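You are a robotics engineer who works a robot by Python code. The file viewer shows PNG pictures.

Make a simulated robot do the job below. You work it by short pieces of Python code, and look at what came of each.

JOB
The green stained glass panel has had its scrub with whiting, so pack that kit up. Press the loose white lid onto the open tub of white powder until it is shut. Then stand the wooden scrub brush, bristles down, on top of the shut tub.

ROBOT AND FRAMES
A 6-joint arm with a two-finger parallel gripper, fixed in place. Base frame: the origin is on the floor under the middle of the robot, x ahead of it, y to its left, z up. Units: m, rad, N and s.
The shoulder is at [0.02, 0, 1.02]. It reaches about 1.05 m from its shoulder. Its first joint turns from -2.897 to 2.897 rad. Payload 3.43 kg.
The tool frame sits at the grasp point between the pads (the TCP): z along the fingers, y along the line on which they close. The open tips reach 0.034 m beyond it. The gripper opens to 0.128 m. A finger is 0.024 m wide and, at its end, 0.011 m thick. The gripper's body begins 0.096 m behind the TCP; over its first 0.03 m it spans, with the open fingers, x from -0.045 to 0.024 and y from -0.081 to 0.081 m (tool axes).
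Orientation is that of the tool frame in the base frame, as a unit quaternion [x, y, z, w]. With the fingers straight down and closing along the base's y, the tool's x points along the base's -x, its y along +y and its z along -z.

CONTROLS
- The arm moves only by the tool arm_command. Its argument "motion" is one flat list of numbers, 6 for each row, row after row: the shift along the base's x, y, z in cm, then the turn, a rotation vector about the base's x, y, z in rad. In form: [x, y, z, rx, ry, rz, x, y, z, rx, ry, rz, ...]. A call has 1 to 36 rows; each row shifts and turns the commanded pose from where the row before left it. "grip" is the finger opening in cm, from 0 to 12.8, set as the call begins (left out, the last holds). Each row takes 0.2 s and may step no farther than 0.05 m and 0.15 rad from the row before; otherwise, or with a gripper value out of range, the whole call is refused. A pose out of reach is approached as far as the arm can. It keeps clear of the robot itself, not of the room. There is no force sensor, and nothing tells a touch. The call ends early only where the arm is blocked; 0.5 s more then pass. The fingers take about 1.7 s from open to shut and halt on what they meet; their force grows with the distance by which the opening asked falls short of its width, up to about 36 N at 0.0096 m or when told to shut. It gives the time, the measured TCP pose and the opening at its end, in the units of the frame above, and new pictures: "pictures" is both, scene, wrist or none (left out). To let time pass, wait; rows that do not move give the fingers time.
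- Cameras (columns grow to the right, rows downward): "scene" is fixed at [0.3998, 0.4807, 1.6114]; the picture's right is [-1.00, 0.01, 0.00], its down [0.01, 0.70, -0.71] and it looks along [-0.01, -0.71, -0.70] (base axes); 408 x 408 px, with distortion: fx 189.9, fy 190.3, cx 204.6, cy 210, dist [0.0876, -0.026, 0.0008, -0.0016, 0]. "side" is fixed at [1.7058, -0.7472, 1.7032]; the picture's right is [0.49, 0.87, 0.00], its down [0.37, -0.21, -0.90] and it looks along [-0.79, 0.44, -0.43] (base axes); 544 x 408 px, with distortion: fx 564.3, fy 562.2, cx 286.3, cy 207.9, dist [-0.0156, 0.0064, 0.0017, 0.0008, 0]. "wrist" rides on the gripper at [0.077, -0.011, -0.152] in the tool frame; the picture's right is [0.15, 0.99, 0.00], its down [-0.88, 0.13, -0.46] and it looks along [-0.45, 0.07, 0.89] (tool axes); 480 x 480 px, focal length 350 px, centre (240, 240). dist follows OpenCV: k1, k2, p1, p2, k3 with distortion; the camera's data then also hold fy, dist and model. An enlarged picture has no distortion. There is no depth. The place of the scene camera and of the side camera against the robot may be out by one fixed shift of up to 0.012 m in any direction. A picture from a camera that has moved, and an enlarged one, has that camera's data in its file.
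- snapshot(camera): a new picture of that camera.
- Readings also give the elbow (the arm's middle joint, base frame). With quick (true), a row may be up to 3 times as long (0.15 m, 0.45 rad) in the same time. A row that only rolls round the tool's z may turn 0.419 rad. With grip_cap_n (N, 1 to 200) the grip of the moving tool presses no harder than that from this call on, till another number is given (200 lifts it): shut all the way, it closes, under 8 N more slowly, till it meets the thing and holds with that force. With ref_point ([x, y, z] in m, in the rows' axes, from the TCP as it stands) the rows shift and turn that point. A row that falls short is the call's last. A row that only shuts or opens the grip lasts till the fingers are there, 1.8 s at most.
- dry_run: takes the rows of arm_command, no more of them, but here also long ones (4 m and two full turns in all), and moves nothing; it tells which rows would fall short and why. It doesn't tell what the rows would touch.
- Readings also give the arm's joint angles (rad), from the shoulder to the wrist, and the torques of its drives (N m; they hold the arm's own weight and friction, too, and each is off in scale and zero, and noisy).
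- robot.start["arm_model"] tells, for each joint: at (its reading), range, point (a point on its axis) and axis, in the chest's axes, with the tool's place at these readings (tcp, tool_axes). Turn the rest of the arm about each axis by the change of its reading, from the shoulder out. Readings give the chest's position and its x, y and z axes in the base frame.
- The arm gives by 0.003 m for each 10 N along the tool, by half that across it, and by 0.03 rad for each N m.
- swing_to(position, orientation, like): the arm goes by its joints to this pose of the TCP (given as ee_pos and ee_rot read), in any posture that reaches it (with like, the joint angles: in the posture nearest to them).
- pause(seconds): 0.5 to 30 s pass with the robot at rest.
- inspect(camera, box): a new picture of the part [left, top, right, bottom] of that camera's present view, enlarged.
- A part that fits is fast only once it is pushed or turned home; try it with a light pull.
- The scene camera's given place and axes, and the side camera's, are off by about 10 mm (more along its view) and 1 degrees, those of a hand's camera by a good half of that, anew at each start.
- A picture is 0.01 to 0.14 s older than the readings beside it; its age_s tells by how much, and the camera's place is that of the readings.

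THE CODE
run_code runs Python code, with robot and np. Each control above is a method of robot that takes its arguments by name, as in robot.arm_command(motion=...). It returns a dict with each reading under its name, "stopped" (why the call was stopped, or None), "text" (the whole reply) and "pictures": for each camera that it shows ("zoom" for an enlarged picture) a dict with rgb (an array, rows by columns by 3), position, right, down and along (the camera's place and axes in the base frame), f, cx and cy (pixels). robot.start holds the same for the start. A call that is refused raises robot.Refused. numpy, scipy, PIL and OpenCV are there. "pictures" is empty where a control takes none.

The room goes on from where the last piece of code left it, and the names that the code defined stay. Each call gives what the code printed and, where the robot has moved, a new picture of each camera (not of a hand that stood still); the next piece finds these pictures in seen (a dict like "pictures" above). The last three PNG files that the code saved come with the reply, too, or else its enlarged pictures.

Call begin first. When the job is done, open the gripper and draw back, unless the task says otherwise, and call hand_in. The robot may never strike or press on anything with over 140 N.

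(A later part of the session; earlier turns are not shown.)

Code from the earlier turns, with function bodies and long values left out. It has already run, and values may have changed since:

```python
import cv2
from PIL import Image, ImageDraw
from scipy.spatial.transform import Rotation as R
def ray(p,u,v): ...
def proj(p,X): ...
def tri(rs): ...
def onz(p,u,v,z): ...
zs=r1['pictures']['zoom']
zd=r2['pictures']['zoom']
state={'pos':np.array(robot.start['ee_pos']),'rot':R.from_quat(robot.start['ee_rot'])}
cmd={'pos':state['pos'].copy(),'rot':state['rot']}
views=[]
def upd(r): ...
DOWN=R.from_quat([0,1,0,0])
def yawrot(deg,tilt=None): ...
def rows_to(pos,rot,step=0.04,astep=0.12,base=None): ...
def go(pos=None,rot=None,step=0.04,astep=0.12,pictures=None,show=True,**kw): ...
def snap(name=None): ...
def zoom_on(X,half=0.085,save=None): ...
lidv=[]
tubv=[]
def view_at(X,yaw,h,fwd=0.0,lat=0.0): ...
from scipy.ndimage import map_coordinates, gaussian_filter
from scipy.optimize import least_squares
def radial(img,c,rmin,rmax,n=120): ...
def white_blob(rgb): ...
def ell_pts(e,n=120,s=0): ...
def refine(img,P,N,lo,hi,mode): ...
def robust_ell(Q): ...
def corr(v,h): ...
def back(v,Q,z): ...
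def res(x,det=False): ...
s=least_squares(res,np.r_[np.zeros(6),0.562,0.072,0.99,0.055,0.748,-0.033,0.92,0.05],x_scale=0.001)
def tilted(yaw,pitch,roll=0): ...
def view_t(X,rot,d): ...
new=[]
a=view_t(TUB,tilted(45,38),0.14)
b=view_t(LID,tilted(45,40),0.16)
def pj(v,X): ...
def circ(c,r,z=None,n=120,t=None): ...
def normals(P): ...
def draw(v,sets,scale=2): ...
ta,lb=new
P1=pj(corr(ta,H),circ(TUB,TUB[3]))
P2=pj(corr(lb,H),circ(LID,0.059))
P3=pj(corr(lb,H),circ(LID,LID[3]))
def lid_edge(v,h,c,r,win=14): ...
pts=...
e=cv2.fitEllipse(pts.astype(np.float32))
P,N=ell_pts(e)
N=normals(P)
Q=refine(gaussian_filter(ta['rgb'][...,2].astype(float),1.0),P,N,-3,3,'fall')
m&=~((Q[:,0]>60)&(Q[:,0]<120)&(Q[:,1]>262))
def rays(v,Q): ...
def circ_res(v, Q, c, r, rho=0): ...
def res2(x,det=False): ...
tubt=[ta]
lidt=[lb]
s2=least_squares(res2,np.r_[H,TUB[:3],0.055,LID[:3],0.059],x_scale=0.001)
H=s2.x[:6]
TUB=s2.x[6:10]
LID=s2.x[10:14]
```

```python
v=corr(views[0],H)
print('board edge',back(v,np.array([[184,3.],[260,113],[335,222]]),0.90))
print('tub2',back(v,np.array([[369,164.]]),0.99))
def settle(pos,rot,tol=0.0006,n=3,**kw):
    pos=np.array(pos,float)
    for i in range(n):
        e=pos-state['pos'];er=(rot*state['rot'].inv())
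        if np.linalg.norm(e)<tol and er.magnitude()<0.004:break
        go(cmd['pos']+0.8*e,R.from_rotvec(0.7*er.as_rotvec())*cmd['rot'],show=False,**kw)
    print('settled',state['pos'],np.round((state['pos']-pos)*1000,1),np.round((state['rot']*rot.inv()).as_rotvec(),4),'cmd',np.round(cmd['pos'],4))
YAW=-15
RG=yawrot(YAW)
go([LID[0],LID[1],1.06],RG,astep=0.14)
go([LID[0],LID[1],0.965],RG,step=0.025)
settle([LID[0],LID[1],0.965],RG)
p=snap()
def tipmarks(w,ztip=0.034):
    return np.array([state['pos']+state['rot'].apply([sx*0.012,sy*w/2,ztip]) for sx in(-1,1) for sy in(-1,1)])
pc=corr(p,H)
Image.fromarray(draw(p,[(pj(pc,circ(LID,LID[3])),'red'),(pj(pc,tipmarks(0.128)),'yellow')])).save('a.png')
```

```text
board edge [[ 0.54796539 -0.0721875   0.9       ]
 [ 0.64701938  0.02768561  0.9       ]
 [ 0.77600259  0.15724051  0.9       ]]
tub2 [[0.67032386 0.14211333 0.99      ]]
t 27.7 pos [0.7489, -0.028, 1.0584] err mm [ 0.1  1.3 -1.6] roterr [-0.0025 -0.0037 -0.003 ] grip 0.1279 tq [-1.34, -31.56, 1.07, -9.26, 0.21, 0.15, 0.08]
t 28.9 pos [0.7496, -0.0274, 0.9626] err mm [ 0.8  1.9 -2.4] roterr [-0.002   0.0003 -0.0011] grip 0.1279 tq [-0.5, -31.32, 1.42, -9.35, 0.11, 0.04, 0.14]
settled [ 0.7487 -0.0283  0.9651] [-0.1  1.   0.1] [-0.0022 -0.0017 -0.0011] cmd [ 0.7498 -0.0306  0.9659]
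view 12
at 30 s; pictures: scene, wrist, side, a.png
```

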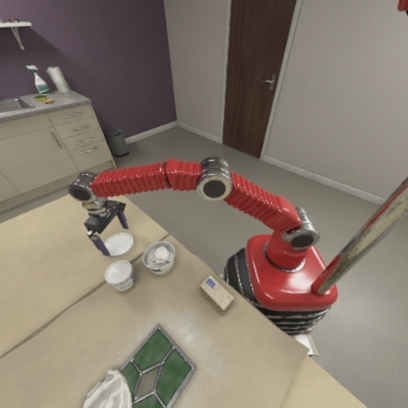

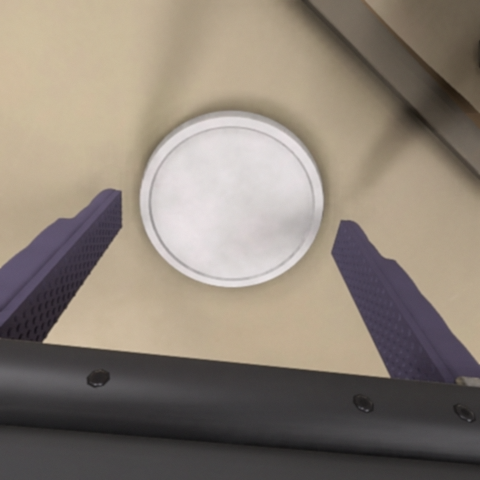

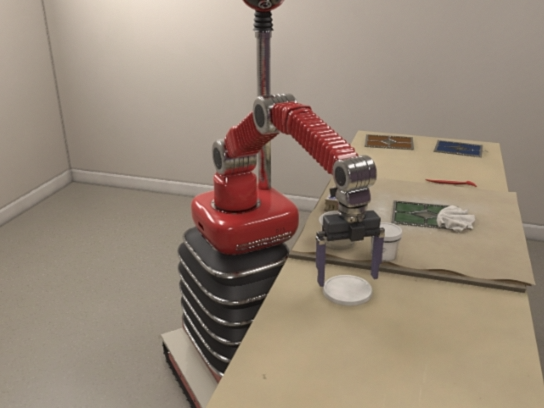

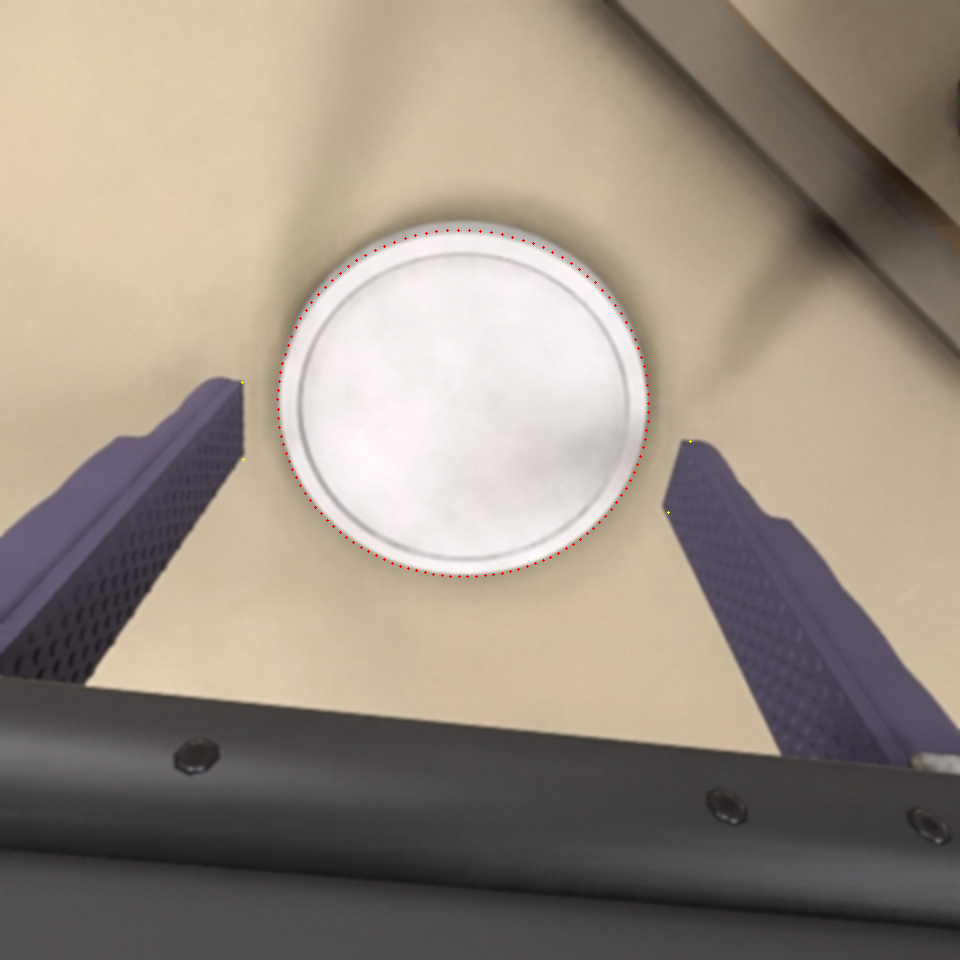

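```python
go(cmd['pos']+[0,-0.0005,-0.02],step=0.007)
go(cmd['pos']+[0,0,0.938-state['pos'][2]],step=0.003)
settle([LID[0],LID[1],0.9363],RG,n=2)
p=snap();pc=corr(p,H)
z=robot.inspect(camera='side',box=[305,245,395,315])
Image.fromarray(z['pictures']['zoom']['rgb']).save('b.png')
Image.fromarray(draw(p,[(pj(pc,circ(LID,LID[3])),'red'),(pj(pc,tipmarks(0.128)),'yellow')])).save('a.png')
print(state['r']['text'])
```

```text
t 31.4 pos [0.7483, -0.0275, 0.9442] err mm [-1.5  3.6 -1.7] roterr [-0.002  -0.0046 -0.0033] grip 0.1279 tq [-0.65, -31.09, 1.21, -8.91, 0.07, -0.01, 0.15]
t 32.3 pos [0.7478, -0.0285, 0.9381] err mm [-2.   2.6 -1.6] roterr [-0.002  -0.0046 -0.0033] grip 0.1279 tq [-0.77, -30.39, 1.24, -9.54, 0.11, 0.13, 0.12]
settled [ 0.7483 -0.0298  0.9362] [-0.5 -0.5 -0.1] [-0.0009  0.0082  0.0012] cmd [ 0.7499 -0.031   0.9373]
view 13
time: 33.2
ee_pos: [0.7483, -0.0298, 0.9362]
ee_rot: [0.13, 0.992, -0.001, -0.004]
grip_width: 0.1279
joint angles: [0.04, 0.873, 0.0, 0.937, -0.002, 1.339, 0.223]
joint torques: [-0.63, -31.48, 1.08, -9.63, 0.1, 0.22, 0.15]
elbow: [0.3524, -0.0129, 1.2463]
joints allow a turn about the tool's z of: [2.793, -3.142]
chest position: [-0.0002, -0.0009, 1.0185]
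chest axes: [[1.0, 0.0, -0.0006], [0.0, 1.0, 0.0], [0.0006, 0.0, 1.0]]
at 33 s; pictures: scene, wrist, side, b.png, a.png
```

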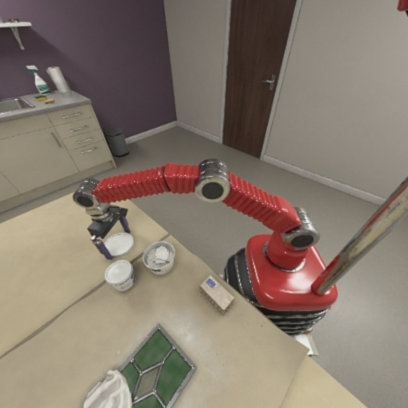

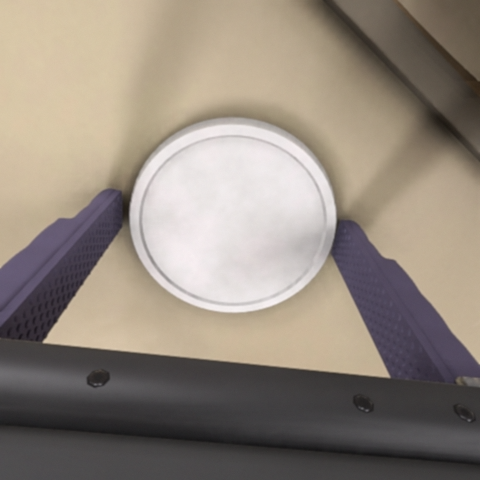

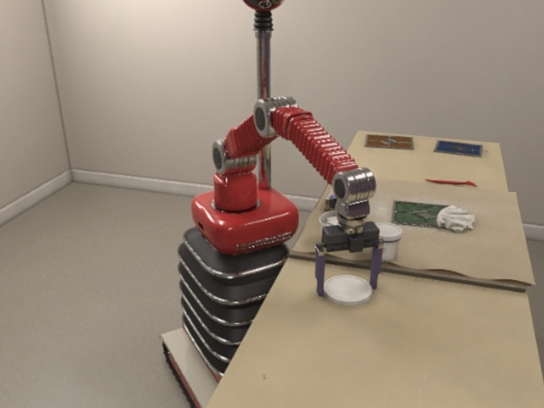

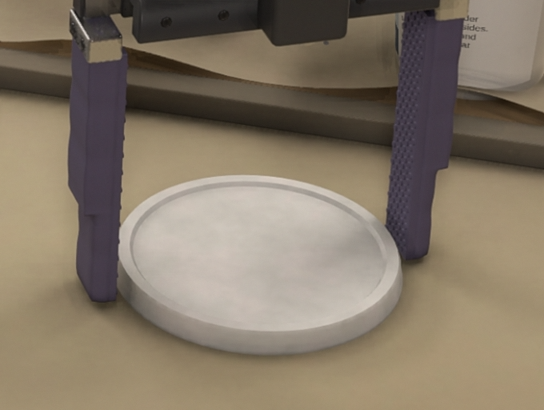

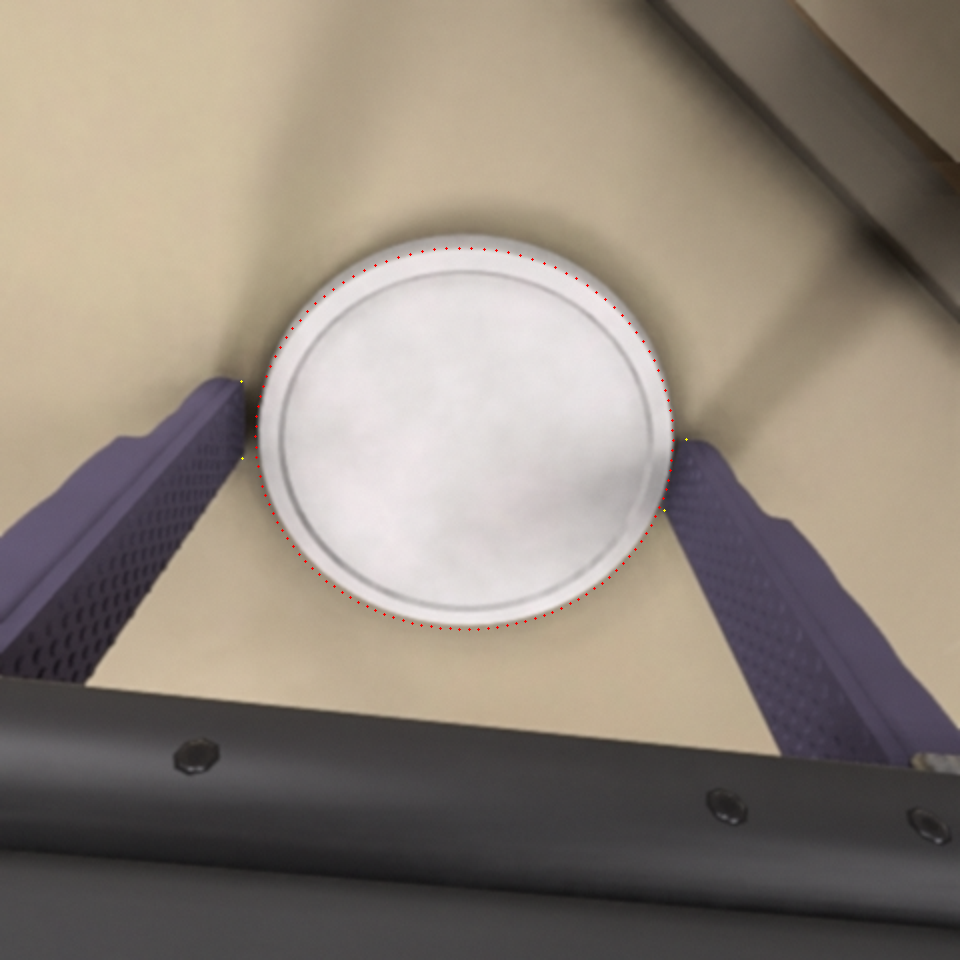

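```python
r=upd(robot.arm_command(motion=[0]*6*6,grip=0,grip_cap_n=22));print(r['text'])
g_pick=dict(state)
zp=zoom_on(LID[:3],half=0.075)
go(cmd['pos']+[0,0,0.03],step=0.008)
zq=zoom_on(LID[:3]+[0,0,0.03],half=0.075)
z=robot.inspect(camera='side',box=[305,235,395,305])
Image.fromarray(z['pictures']['zoom']['rgb']).save('b.png')
Image.fromarray(np.hstack([zp['rgb'],zq['rgb']])).save('a.png')
```

```text
time: 34.9
ee_pos: [0.7482, -0.0298, 0.9366]
ee_rot: [0.13, 0.992, -0.001, -0.004]
grip_width: 0.1235
joint angles: [0.04, 0.874, 0.0, 0.935, -0.002, 1.34, 0.223]
joint torques: [-0.85, -31.1, 1.11, -9.37, 0.12, 0.11, 0.11]
elbow: [0.3524, -0.0129, 1.2463]
joints allow a turn about the tool's z of: [2.793, -3.142]
chest position: [-0.0003, -0.0009, 1.0185]
chest axes: [[1.0, 0.0, -0.0005], [0.0, 1.0, 0.0], [0.0005, 0.0, 1.0]]
view 14
t 36.2 pos [0.7484, -0.0298, 0.9666] err mm [-1.5  1.2 -0.7] roterr [-0.0031  0.0028 -0.0025] grip 0.1235 tq [-0.79, -31.77, 1.2, -9.76, 0.14, 0.15, 0.11]
view 15
at 36 s; pictures: scene, wrist, side, b.png, a.png
```

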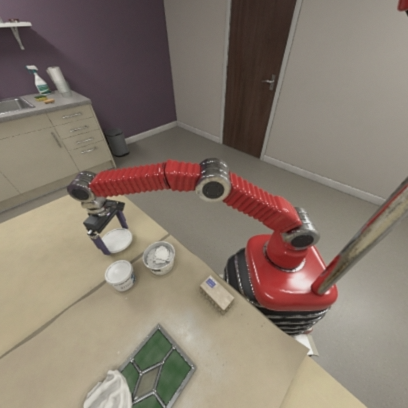

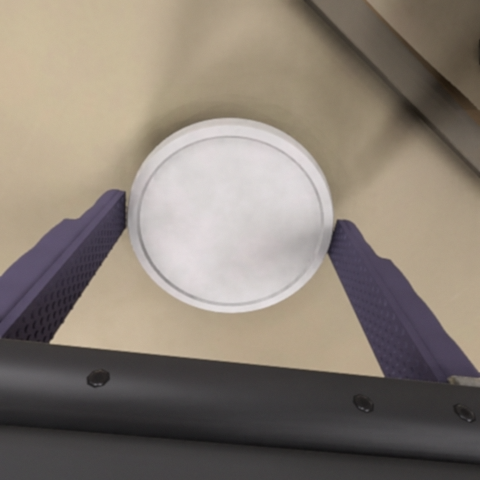

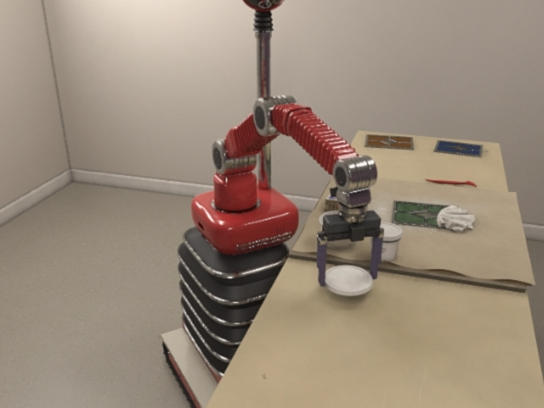

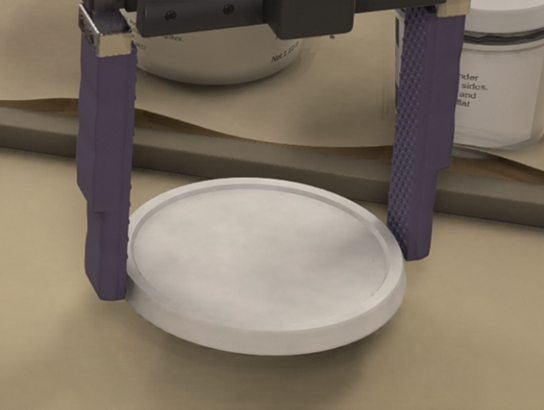

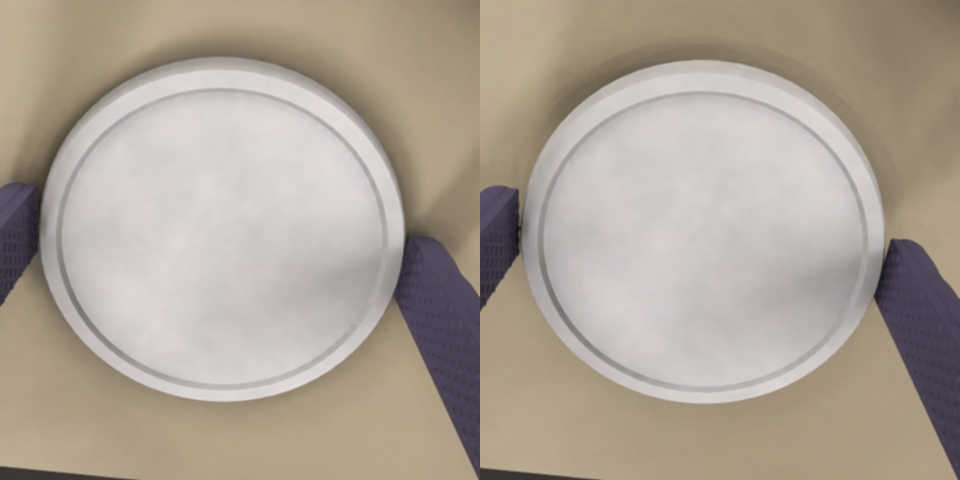

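```python
def fit_circle_pose(v,c0,r,win=4,fixz=None,tilt=True,key=None):
    vc=corr(v,H);c=np.array(c0[:3],float);a=np.zeros(2)
    g=gaussian_filter(v['rgb'][...,2].astype(float),1.0)
    def pts(c,a,n=120):
        return c+R.from_rotvec([a[0],a[1],0]).apply(circ([0,0,0],r,n=n))
    for it in range(3):
        P=pj(vc,pts(c,a));N=normals(P);Q=refine(g,P,N,-win,win,'fall')
        def f(x):
            cc=x[:3].copy()
            if fixz is not None:cc[2]=fixz
            o=np.sum((pj(vc,pts(cc,x[3:5]))-Q)*N,1)
            return np.r_[o,x[3:5]*(0.01 if tilt else 1e4),(x[2]-cc[2])*1e3]
        s=least_squares(f,np.r_[c,a],loss='soft_l1',f_scale=0.5,x_scale=0.001);c=s.x[:3];a=s.x[3:5];win=3
    return c,a,np.std(s.fun),Q
for v,c0 in((zp,LID[:3]+[0,-0.001,0]),(zq,LID[:3]+[0,-0.001,0.03])):
    for tl in(True,False):
        c,a,e,Q=fit_circle_pose(v,c0,LID[3],win=5,tilt=tl)
        print(np.round(c,4),np.round(a,4),round(e,2),'in tool',np.round(v['rot'].inv().apply(c-v['tcp']),4))
go([LID[0],LID[1],1.075],step=0.025)
go([TUB[0],TUB[1],1.075],step=0.025)
settle([TUB[0],TUB[1],1.075],RG)
zr=zoom_on(state['pos']+[0,0,-0.026],half=0.085)
Image.fromarray(draw(zr,[(pj(corr(zr,H),circ(TUB,TUB[3]+0.002)),'red')])).save('a.png')
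```

```text
[ 0.7495 -0.0306  0.9083] [0.004  0.0111] 0.67 in tool [-0.0017 -0.0003  0.0282]
[ 0.7496 -0.0306  0.9078] [0. 0.] 0.74 in tool [-0.0018 -0.0003  0.0288]
[ 0.7478 -0.0301  0.9376] [-0.0109 -0.0645] 0.64 in tool [ 0.0003 -0.0004  0.029 ]
[ 0.7476 -0.0301  0.9405] [-0. -0.] 1.55 in tool [ 0.0005 -0.0004  0.0261]
t 37.9 pos [0.7476, -0.0276, 1.0744] err mm [-1.2  1.7 -0.6] roterr [-0.0031  0.0028 -0.0025] grip 0.1235 tq [-0.63, -31.05, 1.26, -9.3, 0.1, 0.21, 0.11]
t 40.3 pos [0.5455, 0.082, 1.0736] err mm [-2.2  2.  -1.4] roterr [ 0.0024 -0.0019 -0.0048] grip 0.1235 tq [-0.14, -18.37, 1.32, -9.63, 0.19, 0.13, 0.11]
settled [0.5474 0.0805 1.074 ] [-0.3  0.5 -1. ] [-0.002   0.0003  0.0009] cmd [0.5488 0.0783 1.0762]
view 16
at 42 s; pictures: scene, wrist, side, a.png
```

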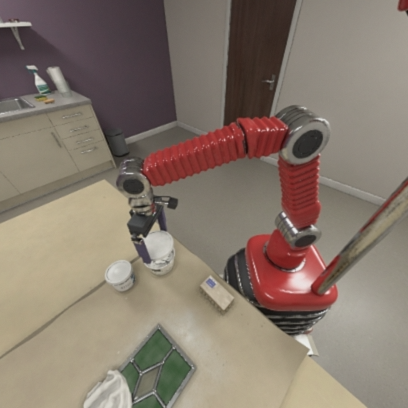

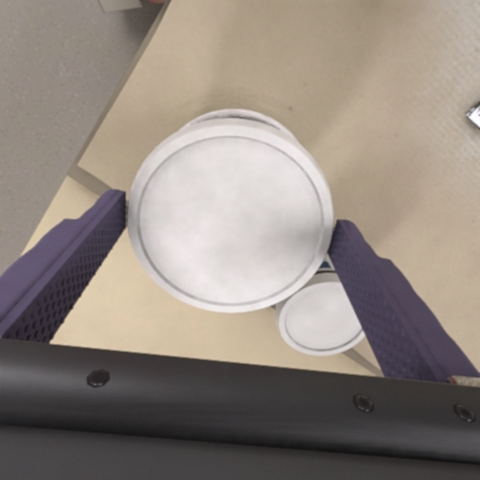

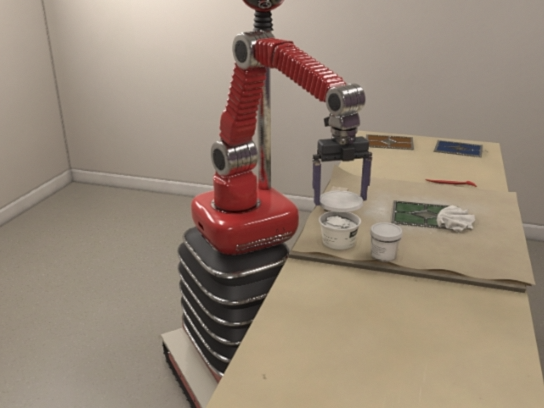

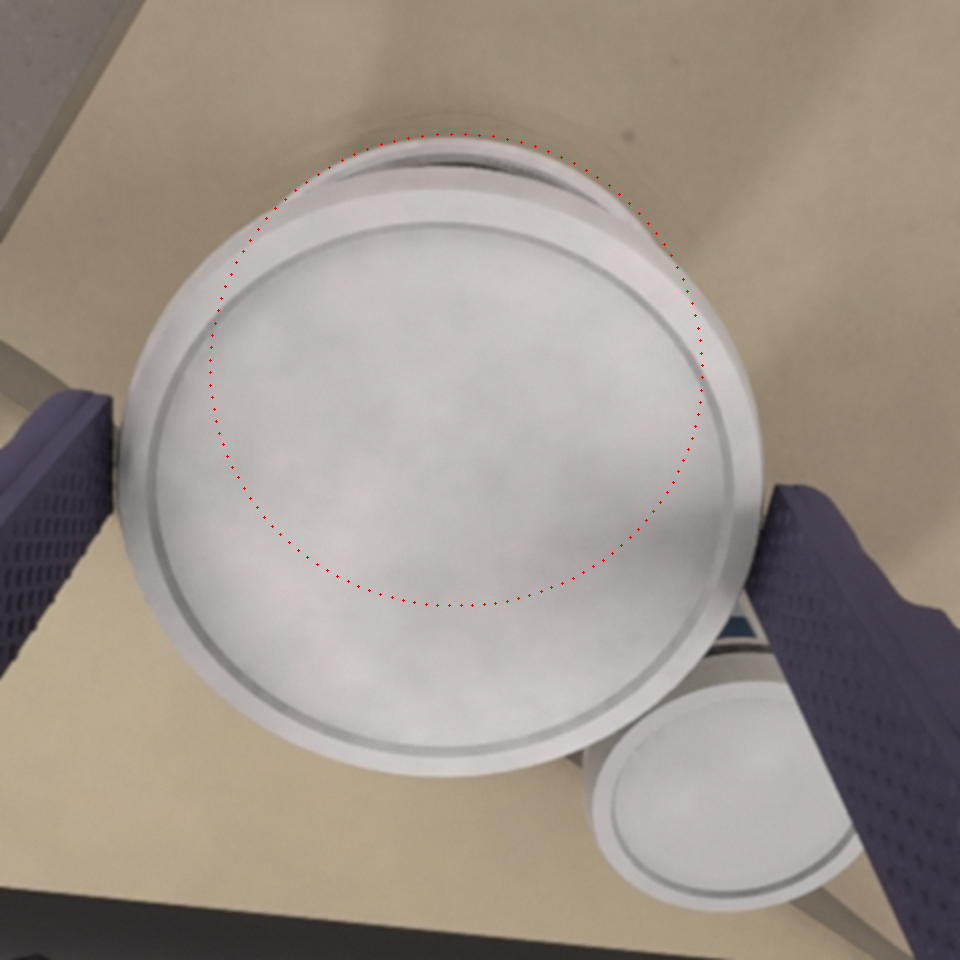

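```python
def fit_ring(v,c0,r,win=6,tilt=True):
    vc=corr(v,H);c=np.array(c0[:3],float);a=np.zeros(2)
    g=gaussian_filter(v['rgb'].astype(float).mean(2),1.0)
    def pts(c,a,n=120):
        return c+R.from_rotvec([a[0],a[1],0]).apply(circ([0,0,0],r,n=n))
    for it in range(3):
        P=pj(vc,pts(c,a));N=normals(P);Q=refine(g,P,N,-win,win,'min')
        def f(x):
            o=np.sum((pj(vc,pts(x[:3],x[3:5]))-Q)*N,1)
            return np.r_[o,x[3:5]*(0.01 if tilt else 1e4)]
        s=least_squares(f,np.r_[c,a],loss='soft_l1',f_scale=0.5,x_scale=0.001);c=s.x[:3];a=s.x[3:5];win=4
    return c,a,np.std(s.fun),Q
ims=[]
for v in(zp,zq,zr):
    c0=v['tcp']+v['rot'].apply([-0.0017,-0.0003,0.029])
    for tl in(True,False):
        c,a,e,Q=fit_ring(v,c0,0.0525,tilt=tl)
        print(np.round(c,4),np.round(a,4),round(e,2),'in tool',np.round(v['rot'].inv().apply(c-v['tcp']),4))
    ims.append(draw(v,[(Q,'red')],1))
Image.fromarray(np.hstack(ims)).save('a.png')
z=robot.inspect(camera='side',box=[300,180,390,255])
Image.fromarray(z['pictures']['zoom']['rgb']).save('b.png')
```

```text
[ 0.7494 -0.0305  0.9073] [-0.0027  0.0051] 1.01 in tool [-0.0016 -0.0003  0.0293]
[ 0.7495 -0.0306  0.9071] [-0.  0.] 1.02 in tool [-0.0017 -0.0003  0.0295]
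[ 0.7506 -0.0306  0.9367] [-0.0043  0.0049] 1.11 in tool [-0.0026 -0.0001  0.0299]
[ 0.7507 -0.0306  0.9365] [-0.  0.] 1.1 in tool [-0.0026 -0.0001  0.0301]
[0.5495 0.0774 1.0463] [-0.0012 -0.0019] 0.85 in tool [-0.0028 -0.0024  0.0278]
[0.5495 0.0774 1.0464] [-0. -0.] 0.88 in tool [-0.0028 -0.0024  0.0277]
at 42 s; pictures: a.png, b.png
```

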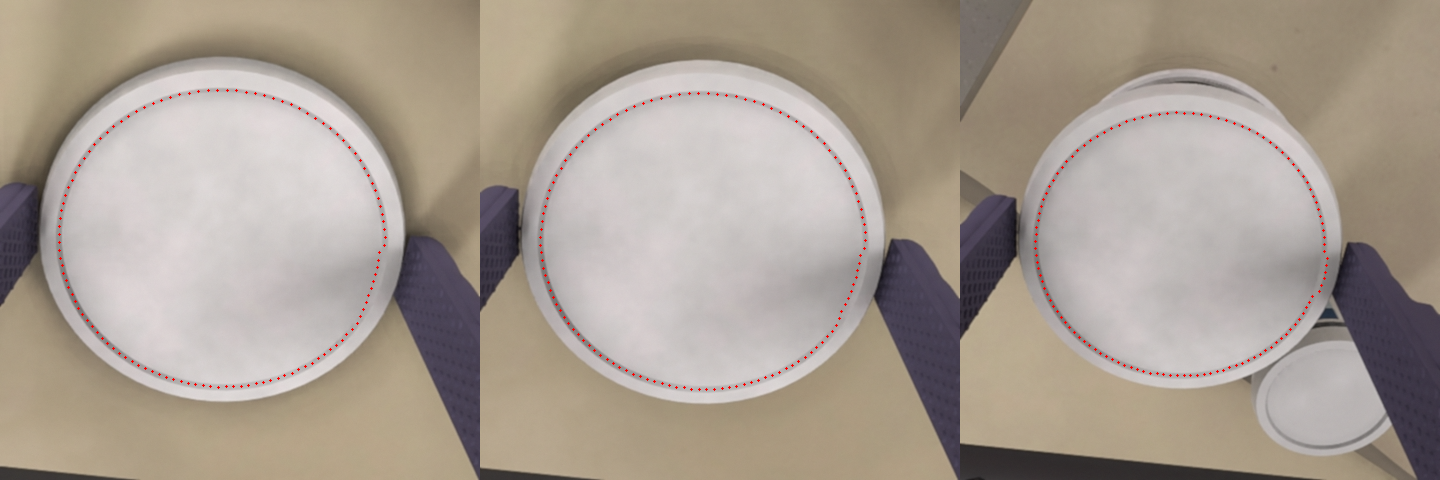

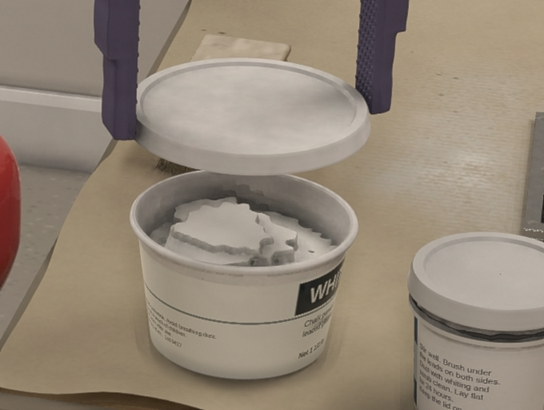

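```python
for i,v in enumerate(views):
    M=np.stack([v['right'],v['down'],v['along']],1)
    print(i,np.round(v['rot'].inv().apply(v['position']-v['tcp']),4),np.round(v['rot'].inv().apply(v['along']),4),np.round(v['rot'].inv().apply(v['right']),4))
r=robot.snapshot(camera='wrist');print(r['text']);print(r['pictures']['wrist']['position'],views[-1]['position'],zr['position'])
r=robot.pause(seconds=0.5);print(r['text'])
r=robot.snapshot(camera='wrist');print(r['pictures']['wrist']['position'])
```

```text
0 [ 0.0773 -0.0113 -0.1514] [-0.4514  0.0646  0.8901] [0.144  0.9896 0.0012]
1 [ 0.0773 -0.0113 -0.1514] [-0.4514  0.0646  0.8901] [0.144  0.9896 0.0012]
2 [ 0.0786 -0.0108 -0.1519] [-0.4501  0.0664  0.8905] [ 1.443e-01  9.896e-01 -9.000e-04]
3 [ 0.0789 -0.0119 -0.1512] [-0.4505  0.0646  0.8904] [1.427e-01 9.898e-01 3.000e-04]
4 [ 0.079  -0.0122 -0.1496] [-0.4507  0.0665  0.8902] [ 0.1435  0.9896 -0.0013]
5 [ 0.078  -0.0122 -0.1506] [-0.4523  0.0659  0.8895] [0.1473 0.9891 0.0016]
6 [ 0.0761 -0.0125 -0.1514] [-0.4497  0.0651  0.8908] [0.1468 0.9891 0.0018]
7 [ 0.0762 -0.0122 -0.1519] [-0.4509  0.065   0.8902] [0.1459 0.9894 0.0017]
8 [ 0.0766 -0.0105 -0.151 ] [-0.4518  0.0674  0.8896] [ 1.463e-01  9.892e-01 -7.000e-04]
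9 [ 0.0773 -0.0127 -0.1524] [-0.4529  0.0669  0.8891] [0.1483 0.989  0.0011]
10 [ 0.0795 -0.0101 -0.1521] [-0.451   0.0685  0.8899] [ 0.1471  0.9892 -0.0016]
11 [ 0.0783 -0.0112 -0.1521] [-0.4533  0.0667  0.8889] [1.468e-01 9.892e-01 6.000e-04]
12 [ 0.0777 -0.0124 -0.15  ] [-0.4499  0.068   0.8905] [ 0.1471  0.989  -0.0012]
13 [ 0.0781 -0.0113 -0.1512] [-0.4506  0.0664  0.8903] [ 1.453e-01  9.895e-01 -4.000e-04]
14 [ 0.0779 -0.0113 -0.1512] [-0.45    0.0661  0.8906] [ 1.453e-01  9.895e-01 -2.000e-04]
15 [ 0.0769 -0.0109 -0.1506] [-0.45    0.0655  0.8907] [1.455e-01 9.894e-01 7.000e-04]
16 [ 0.0775 -0.0133 -0.1518] [-0.4544  0.0661  0.8884] [1.452e-01 9.894e-01 7.000e-04]
taken
[0.4691 0.0879 1.2258] [0.4691 0.0879 1.2258] [0.4691 0.0879 1.2258]
time: 42.5
ee_pos: [0.5474, 0.0806, 1.0739]
ee_rot: [0.13, 0.991, -0.001, 0.0]
grip_width: 0.1235
joint angles: [-0.152, 0.246, 0.0, 1.597, -0.003, 1.299, 0.414]
joint torques: [-0.65, -18.37, 1.26, -9.31, 0.11, 0.13, 0.13]
elbow: [0.1525, 0.0244, 1.3957]
chest position: [-0.0005, -0.0009, 1.0185]
chest axes: [[1.0, 0.0, -0.0003], [0.0, 1.0, 0.0], [0.0003, 0.0, 1.0]]
[0.4692 0.0879 1.2257]
at 43 s; pictures: scene, wrist, side
```

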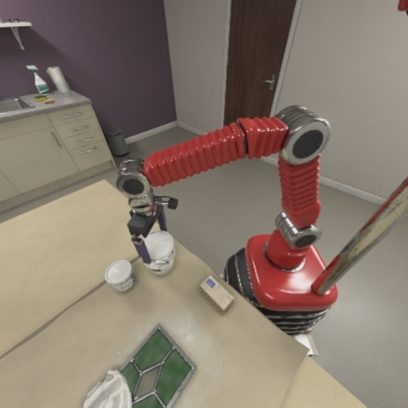

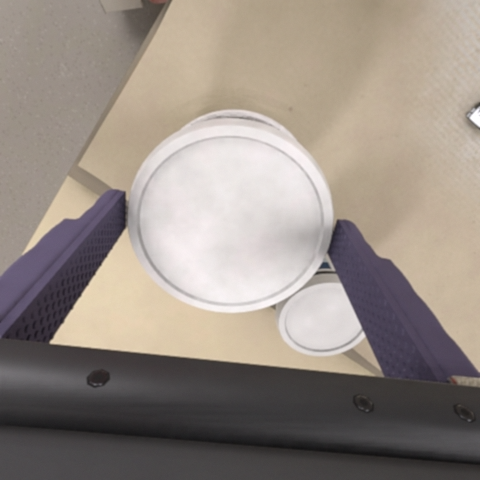

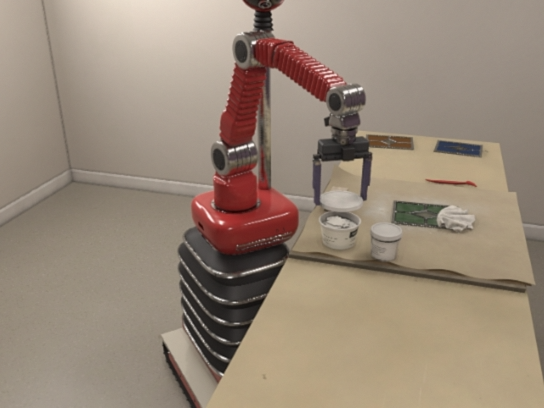

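```python
vc=corr(zr,H);P=pj(vc,circ(TUB,TUB[3]+0.002,n=240));N=normals(P)
m=(P[:,1]<100)&(P[:,0]>150)&(P[:,0]<310)
Q=refine(gaussian_filter(zr['rgb'][...,2].astype(float),1.0),P[m],N[m],-5,3,'fall')
sx=least_squares(lambda x:circ_res(vc,Q,np.r_[x,TUB[2]],TUB[3],0.002)*1000,TUB[:2],loss='soft_l1',f_scale=0.2,x_scale=0.001)
print('tub from arc',sx.x,sx.fun.std())
# lid (ring centre) in the camera frame
c,a,e,_=fit_ring(zr,zr['tcp']+zr['rot'].apply([-0.0025,-0.002,0.028]),0.0525,tilt=False)
Mc=np.stack([vc['right'],vc['down'],vc['along']],1)
lid_cam=Mc.T@(c-vc['position']);lid_n_cam=Mc.T@np.array([0,0,1.])
def lid_now():
    p=snap();q=corr(p,H);M=np.stack([q['right'],q['down'],q['along']],1)
    return q['position']+M@lid_cam,M@lid_n_cam
l,n=lid_now();print(l,n)
tgt=np.array([TUB[0],TUB[1]-0.0003,1.004])
go(cmd['pos']+(tgt-l),step=0.012)
l,n=lid_now();print(l,np.round(n,4),np.round((l-tgt)*1000,1))
def two(sbox=[305,190,375,255],cbox=[125,222,193,290]):
    a=robot.inspect(camera='side',box=sbox)['pictures']['zoom'];b=robot.inspect(camera='scene',box=cbox)['pictures']['zoom']
    ia=Image.fromarray(a['rgb']);ib=Image.fromarray(b['rgb'])
    ia=ia.resize((int(ia.width*800/ia.height),800),Image.BICUBIC);ib=ib.resize((int(ib.width*800/ib.height),800),Image.BICUBIC)
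    Image.fromarray(np.hstack([np.array(ia),np.array(ib)])).save('b.png');return a,b
ab=two()
```

```text
tub from arc [0.54835859 0.07882318] 0.05776540425403615
view 17
[0.54944067 0.07747208 1.04615831] [ 7.63591274e-04 -5.33362415e-05  1.00006913e+00]
t 43.7 pos [0.5476, 0.0819, 1.0327] err mm [ 0.5  1.4 -1.3] roterr [-0.0024  0.0017 -0.002 ] grip 0.1235 tq [-0.32, -19.03, 1.17, -8.74, 0.22, 0.01, 0.09]
view 18
[0.54810687 0.08158996 1.00441972] [ 2.2e-03 -4.0e-04  1.0e+00] [0.4 1.9 0.4]
at 44 s; pictures: scene, wrist, side, b.png
```

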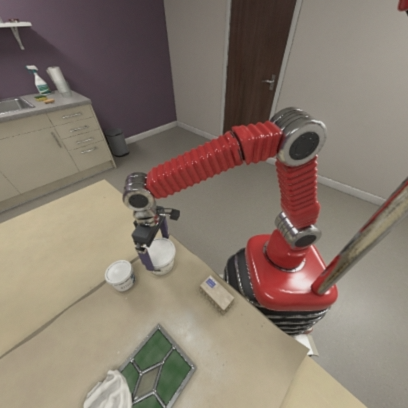

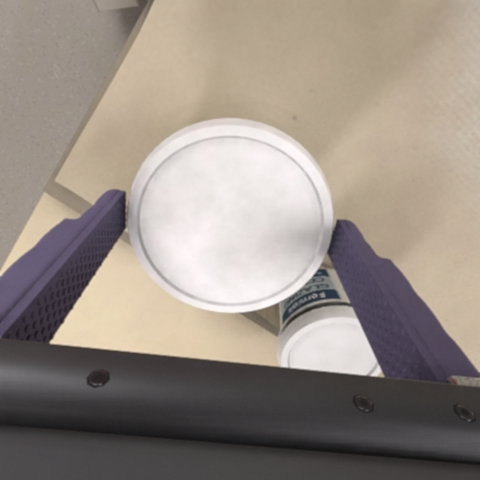

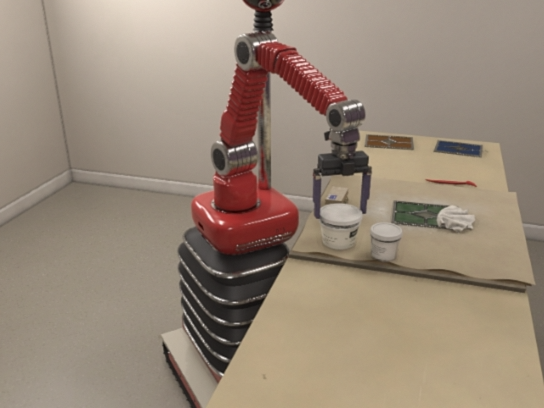

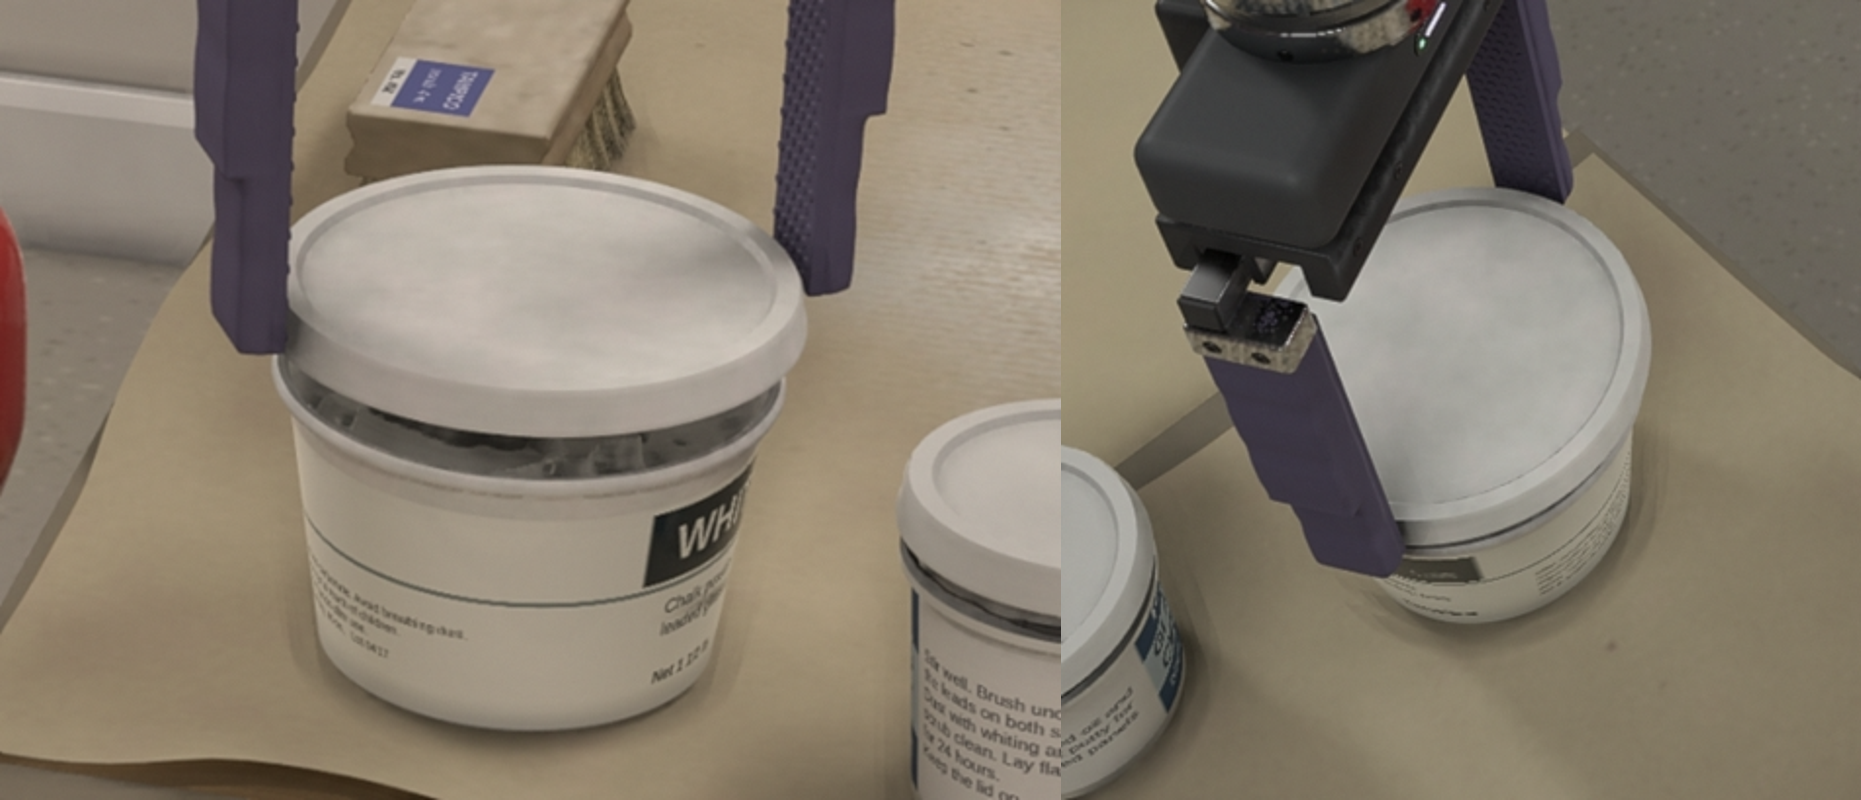

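```python
def fit_shift(v,X,mode,win,mask=None,sh0=(0,0),scale=True):
    g=gaussian_filter(v['rgb'].astype(float)[...,2],1.0)
    P0=pj(v,X);c=P0.mean(0);N=normals(P0);x=np.r_[sh0,0.]
    for it in range(4):
        P=c+(P0-c)*(1+x[2])+x[:2]
        m=np.ones(len(P),bool) if mask is None else mask(P)
        Q=refine(g,P[m],N[m],-win,win,mode)
        s=least_squares(lambda x:np.r_[np.sum((c+(P0[m]-c)*(1+x[2])+x[:2]-Q)*N[m],1),x[2]*(1 if scale else 1e5)],x,loss='soft_l1',f_scale=0.4);x=s.x;win=max(2.5,win*0.6)
    return x,Q,c+(P0-c)*(1+x[2])+x[:2]
a,b=ab
print(a['rgb'].shape,b['rgb'].shape)
for v in (a,b,zs,zd):print(pj(v,TUB[:3]),pj(v,l))
Image.fromarray(draw(a,[(pj(a,circ(TUB,0.0573)),'red'),(pj(a,circ(l,0.0585)),'blue')])).save('a.png')
Image.fromarray(draw(b,[(pj(b,circ(TUB,0.0573)),'red'),(pj(b,circ(l,0.0585)),'blue')])).save('b.png')
```

```text
(410, 544, 3) (408, 408, 3)
[[284.65162269 216.70297877]] [[290.09763015 171.97701894]]
[[234.00651702 193.98094279]] [[227.74439544 176.32458243]]
[[185.71826332 165.87867385]] [[183.04152816 158.33148717]]
[[222.68455922 148.35621631]] [[225.04753768 128.94998519]]
at 44 s; pictures: a.png, b.png
```

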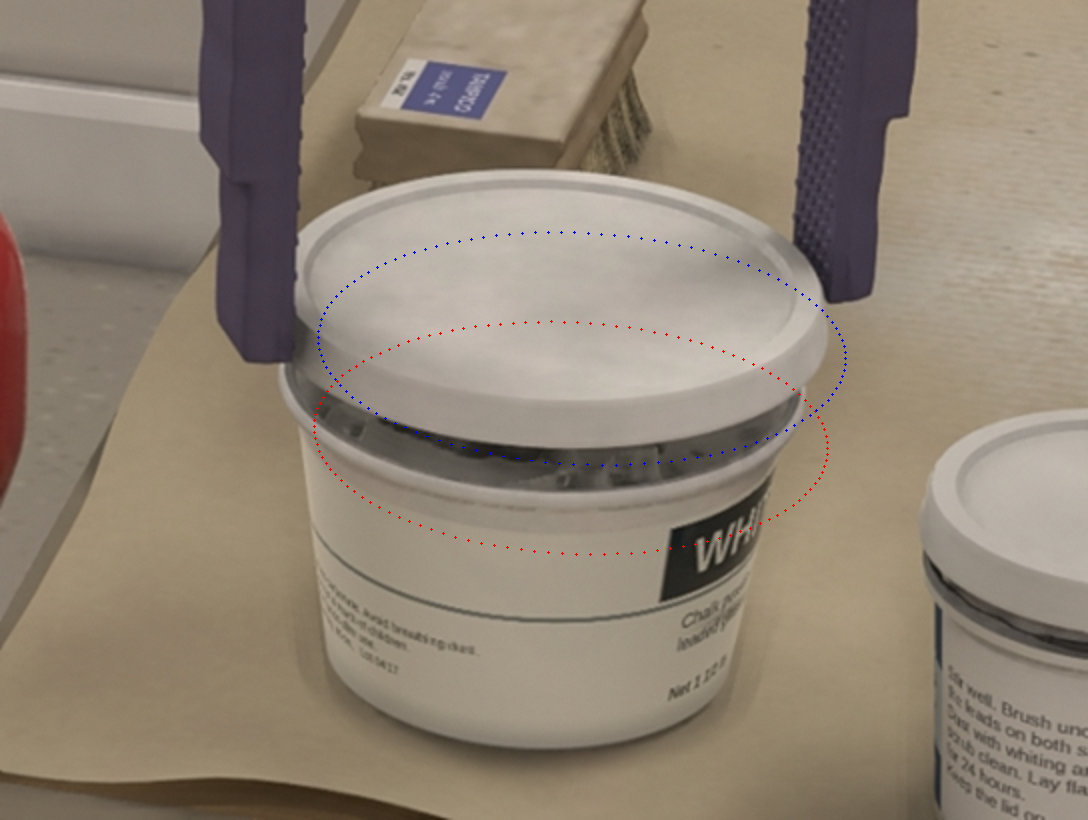

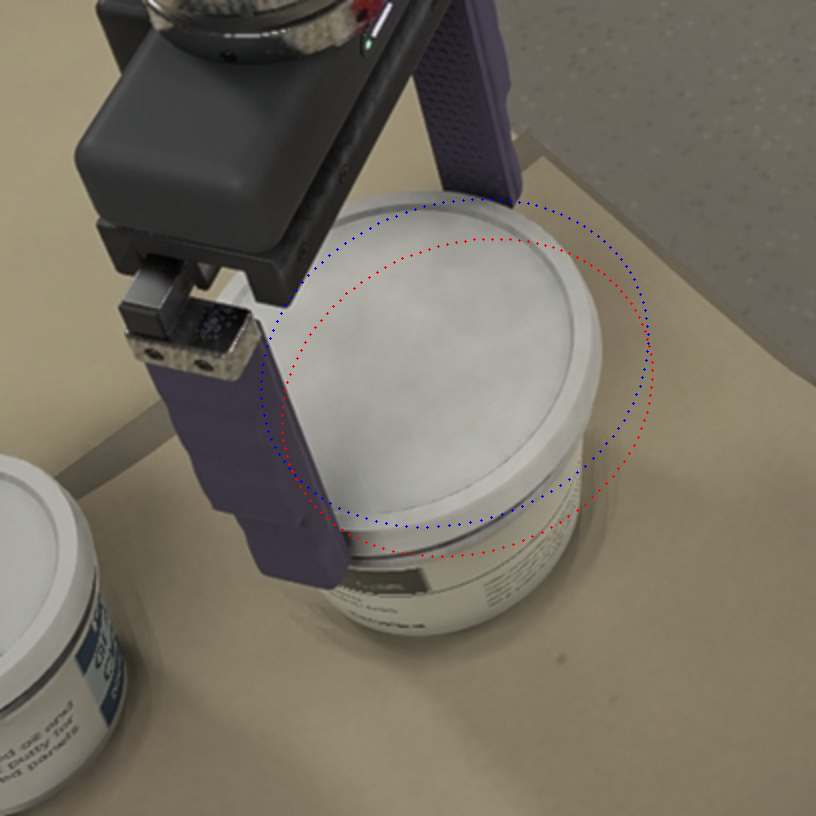

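```python
def shift_cam(v,X,sh):
    # camera moved so that X lands sh pixels away
    d=(X-v['position'])@v['along'];return -(sh[0]*v['right']+sh[1]*v['down'])*d/v['f']
x,Q,P=fit_shift(zs,circ(TUB,0.0573),'fall',4,mask=lambda P:P[:,1]<185,sh0=(-13,2))
dS=shift_cam(zs,TUB[:3],x[:2]);print('scene tub',x,dS)
b2=dict(b);b2['position']=b['position']+dS
i1=draw(zs,[(Q,'red'),(P,'blue')])
x,Q,P=fit_shift(b2,circ(l,0.053),'min',5,mask=lambda P:(P[:,0]>185))
print('scene lid ring',x,-shift_cam(b2,l,x[:2])*1000)
i2=draw(b2,[(Q,'red'),(P,'blue'),(pj(b2,circ(l,0.0585)),'green'),(pj(b2,circ(TUB,0.0573)),'yellow')])
Image.fromarray(np.hstack([i1,i2])).save('a.png')
```

```text
scene tub [-13.62703596   0.41899403   0.04411425] [-0.01999542 -0.00021617  0.00043719]
scene lid ring [ 0.46848901 -1.82909525  0.02993343] [-0.29554332 -0.78466135  0.7970636 ]
at 44 s; pictures: a.png
```

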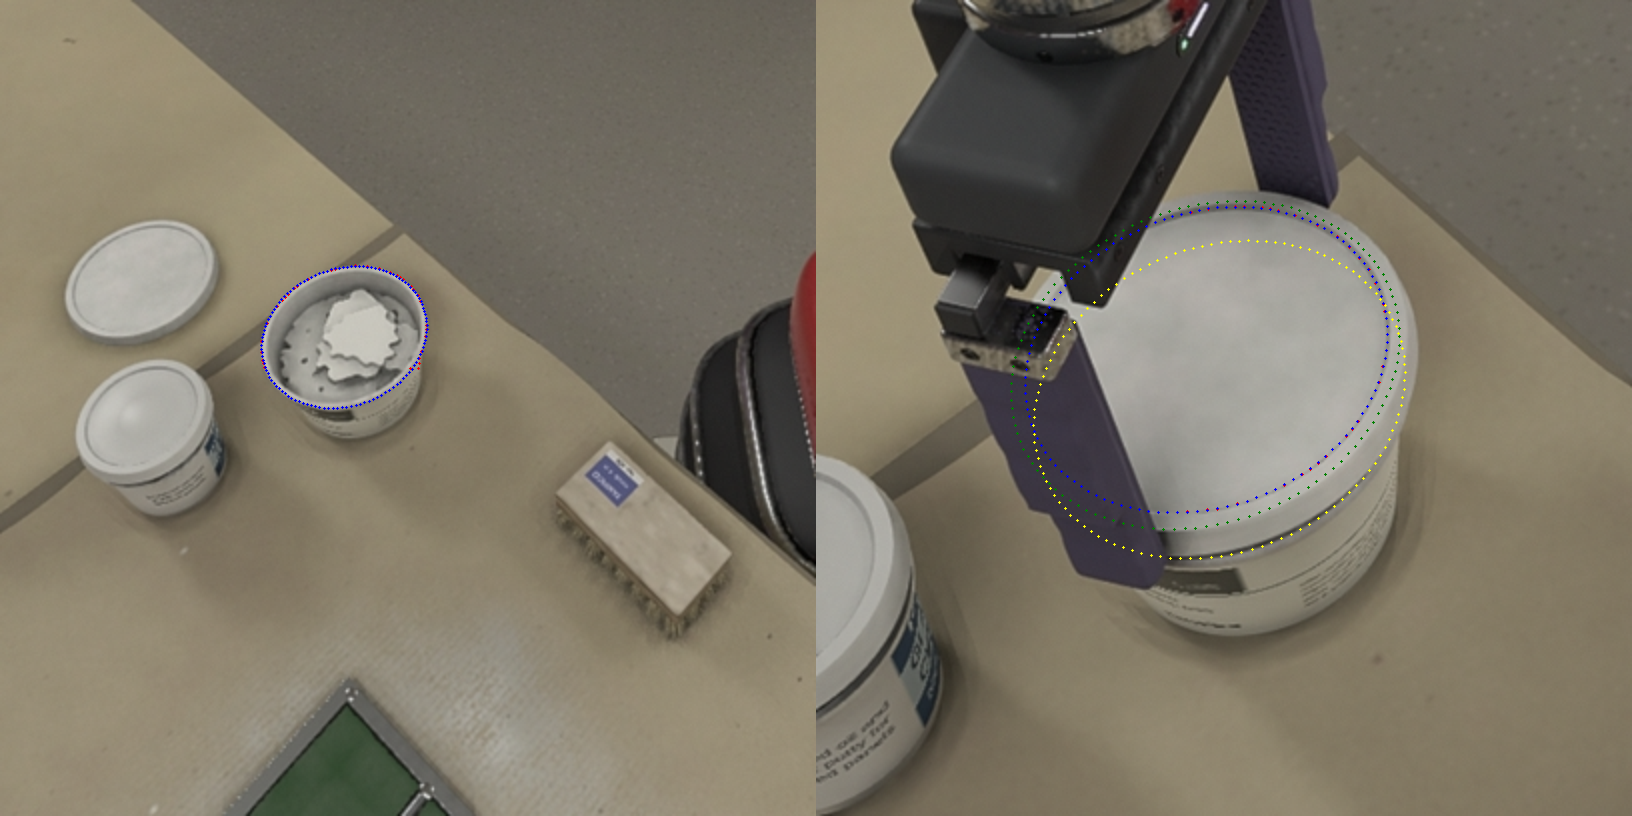

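```python
def step(dz,dxy=(0,0)):
    r=go(cmd['pos']+[dxy[0],dxy[1],dz],step=0.003,show=False)
    print('cmd z %.4f'%cmd['pos'][2],'pos',r['ee_pos'],'dz %.1f'%((state['pos'][2]-cmd['pos'][2])*1000),'tq',r['joint torques'],'g',r['grip_width']);return r
step(-0.004,(0,-0.001));l,n=lid_now();print(np.round(l,4))
step(-0.003);l,n=lid_now();print(np.round(l,4))
for i in range(6):
    r=step(-0.002)
    if r['joint torques'][1]>-15.5:break
l,n=lid_now();print(np.round(l,4))
ab=two()
```

```text
cmd z 1.0300 pos [0.5468, 0.0817, 1.0285] dz -1.5 tq [-0.51, -18.58, 1.36, -9.32, 0.09, 0.18, 0.12] g 0.1235
view 19
[0.548  0.0783 1.0001]
cmd z 1.0270 pos [0.5456, 0.0796, 1.0257] dz -1.3 tq [-0.91, -19.0, 1.15, -8.94, 0.09, 0.07, 0.15] g 0.1235
view 20
[0.547  0.0782 0.9969]
cmd z 1.0250 pos [0.5459, 0.0811, 1.0242] dz -0.8 tq [-0.75, -19.2, 1.05, -9.0, 0.1, 0.02, 0.18] g 0.1235
cmd z 1.0230 pos [0.5462, 0.0809, 1.021] dz -2.0 tq [-0.77, -19.25, 1.03, -9.06, 0.12, 0.06, 0.12] g 0.1235
cmd z 1.0210 pos [0.5471, 0.0831, 1.0203] dz -0.7 tq [-0.71, -18.92, 1.25, -9.19, 0.18, 0.17, 0.1] g 0.1235
cmd z 1.0190 pos [0.5479, 0.0816, 1.0183] dz -0.7 tq [-0.85, -19.69, 1.38, -9.04, 0.12, 0.06, 0.16] g 0.1235
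cmd z 1.0170 pos [0.5469, 0.0828, 1.0168] dz -0.2 tq [-0.84, -19.24, 1.11, -8.57, 0.13, 0.04, 0.13] g 0.1235
cmd z 1.0150 pos [0.5466, 0.0818, 1.0138] dz -1.2 tq [-1.02, -18.85, 0.9, -8.69, 0.11, 0.07, 0.15] g 0.1235
view 21
[0.5478 0.0808 0.9866]
at 49 s; pictures: scene, wrist, side, b.png
```

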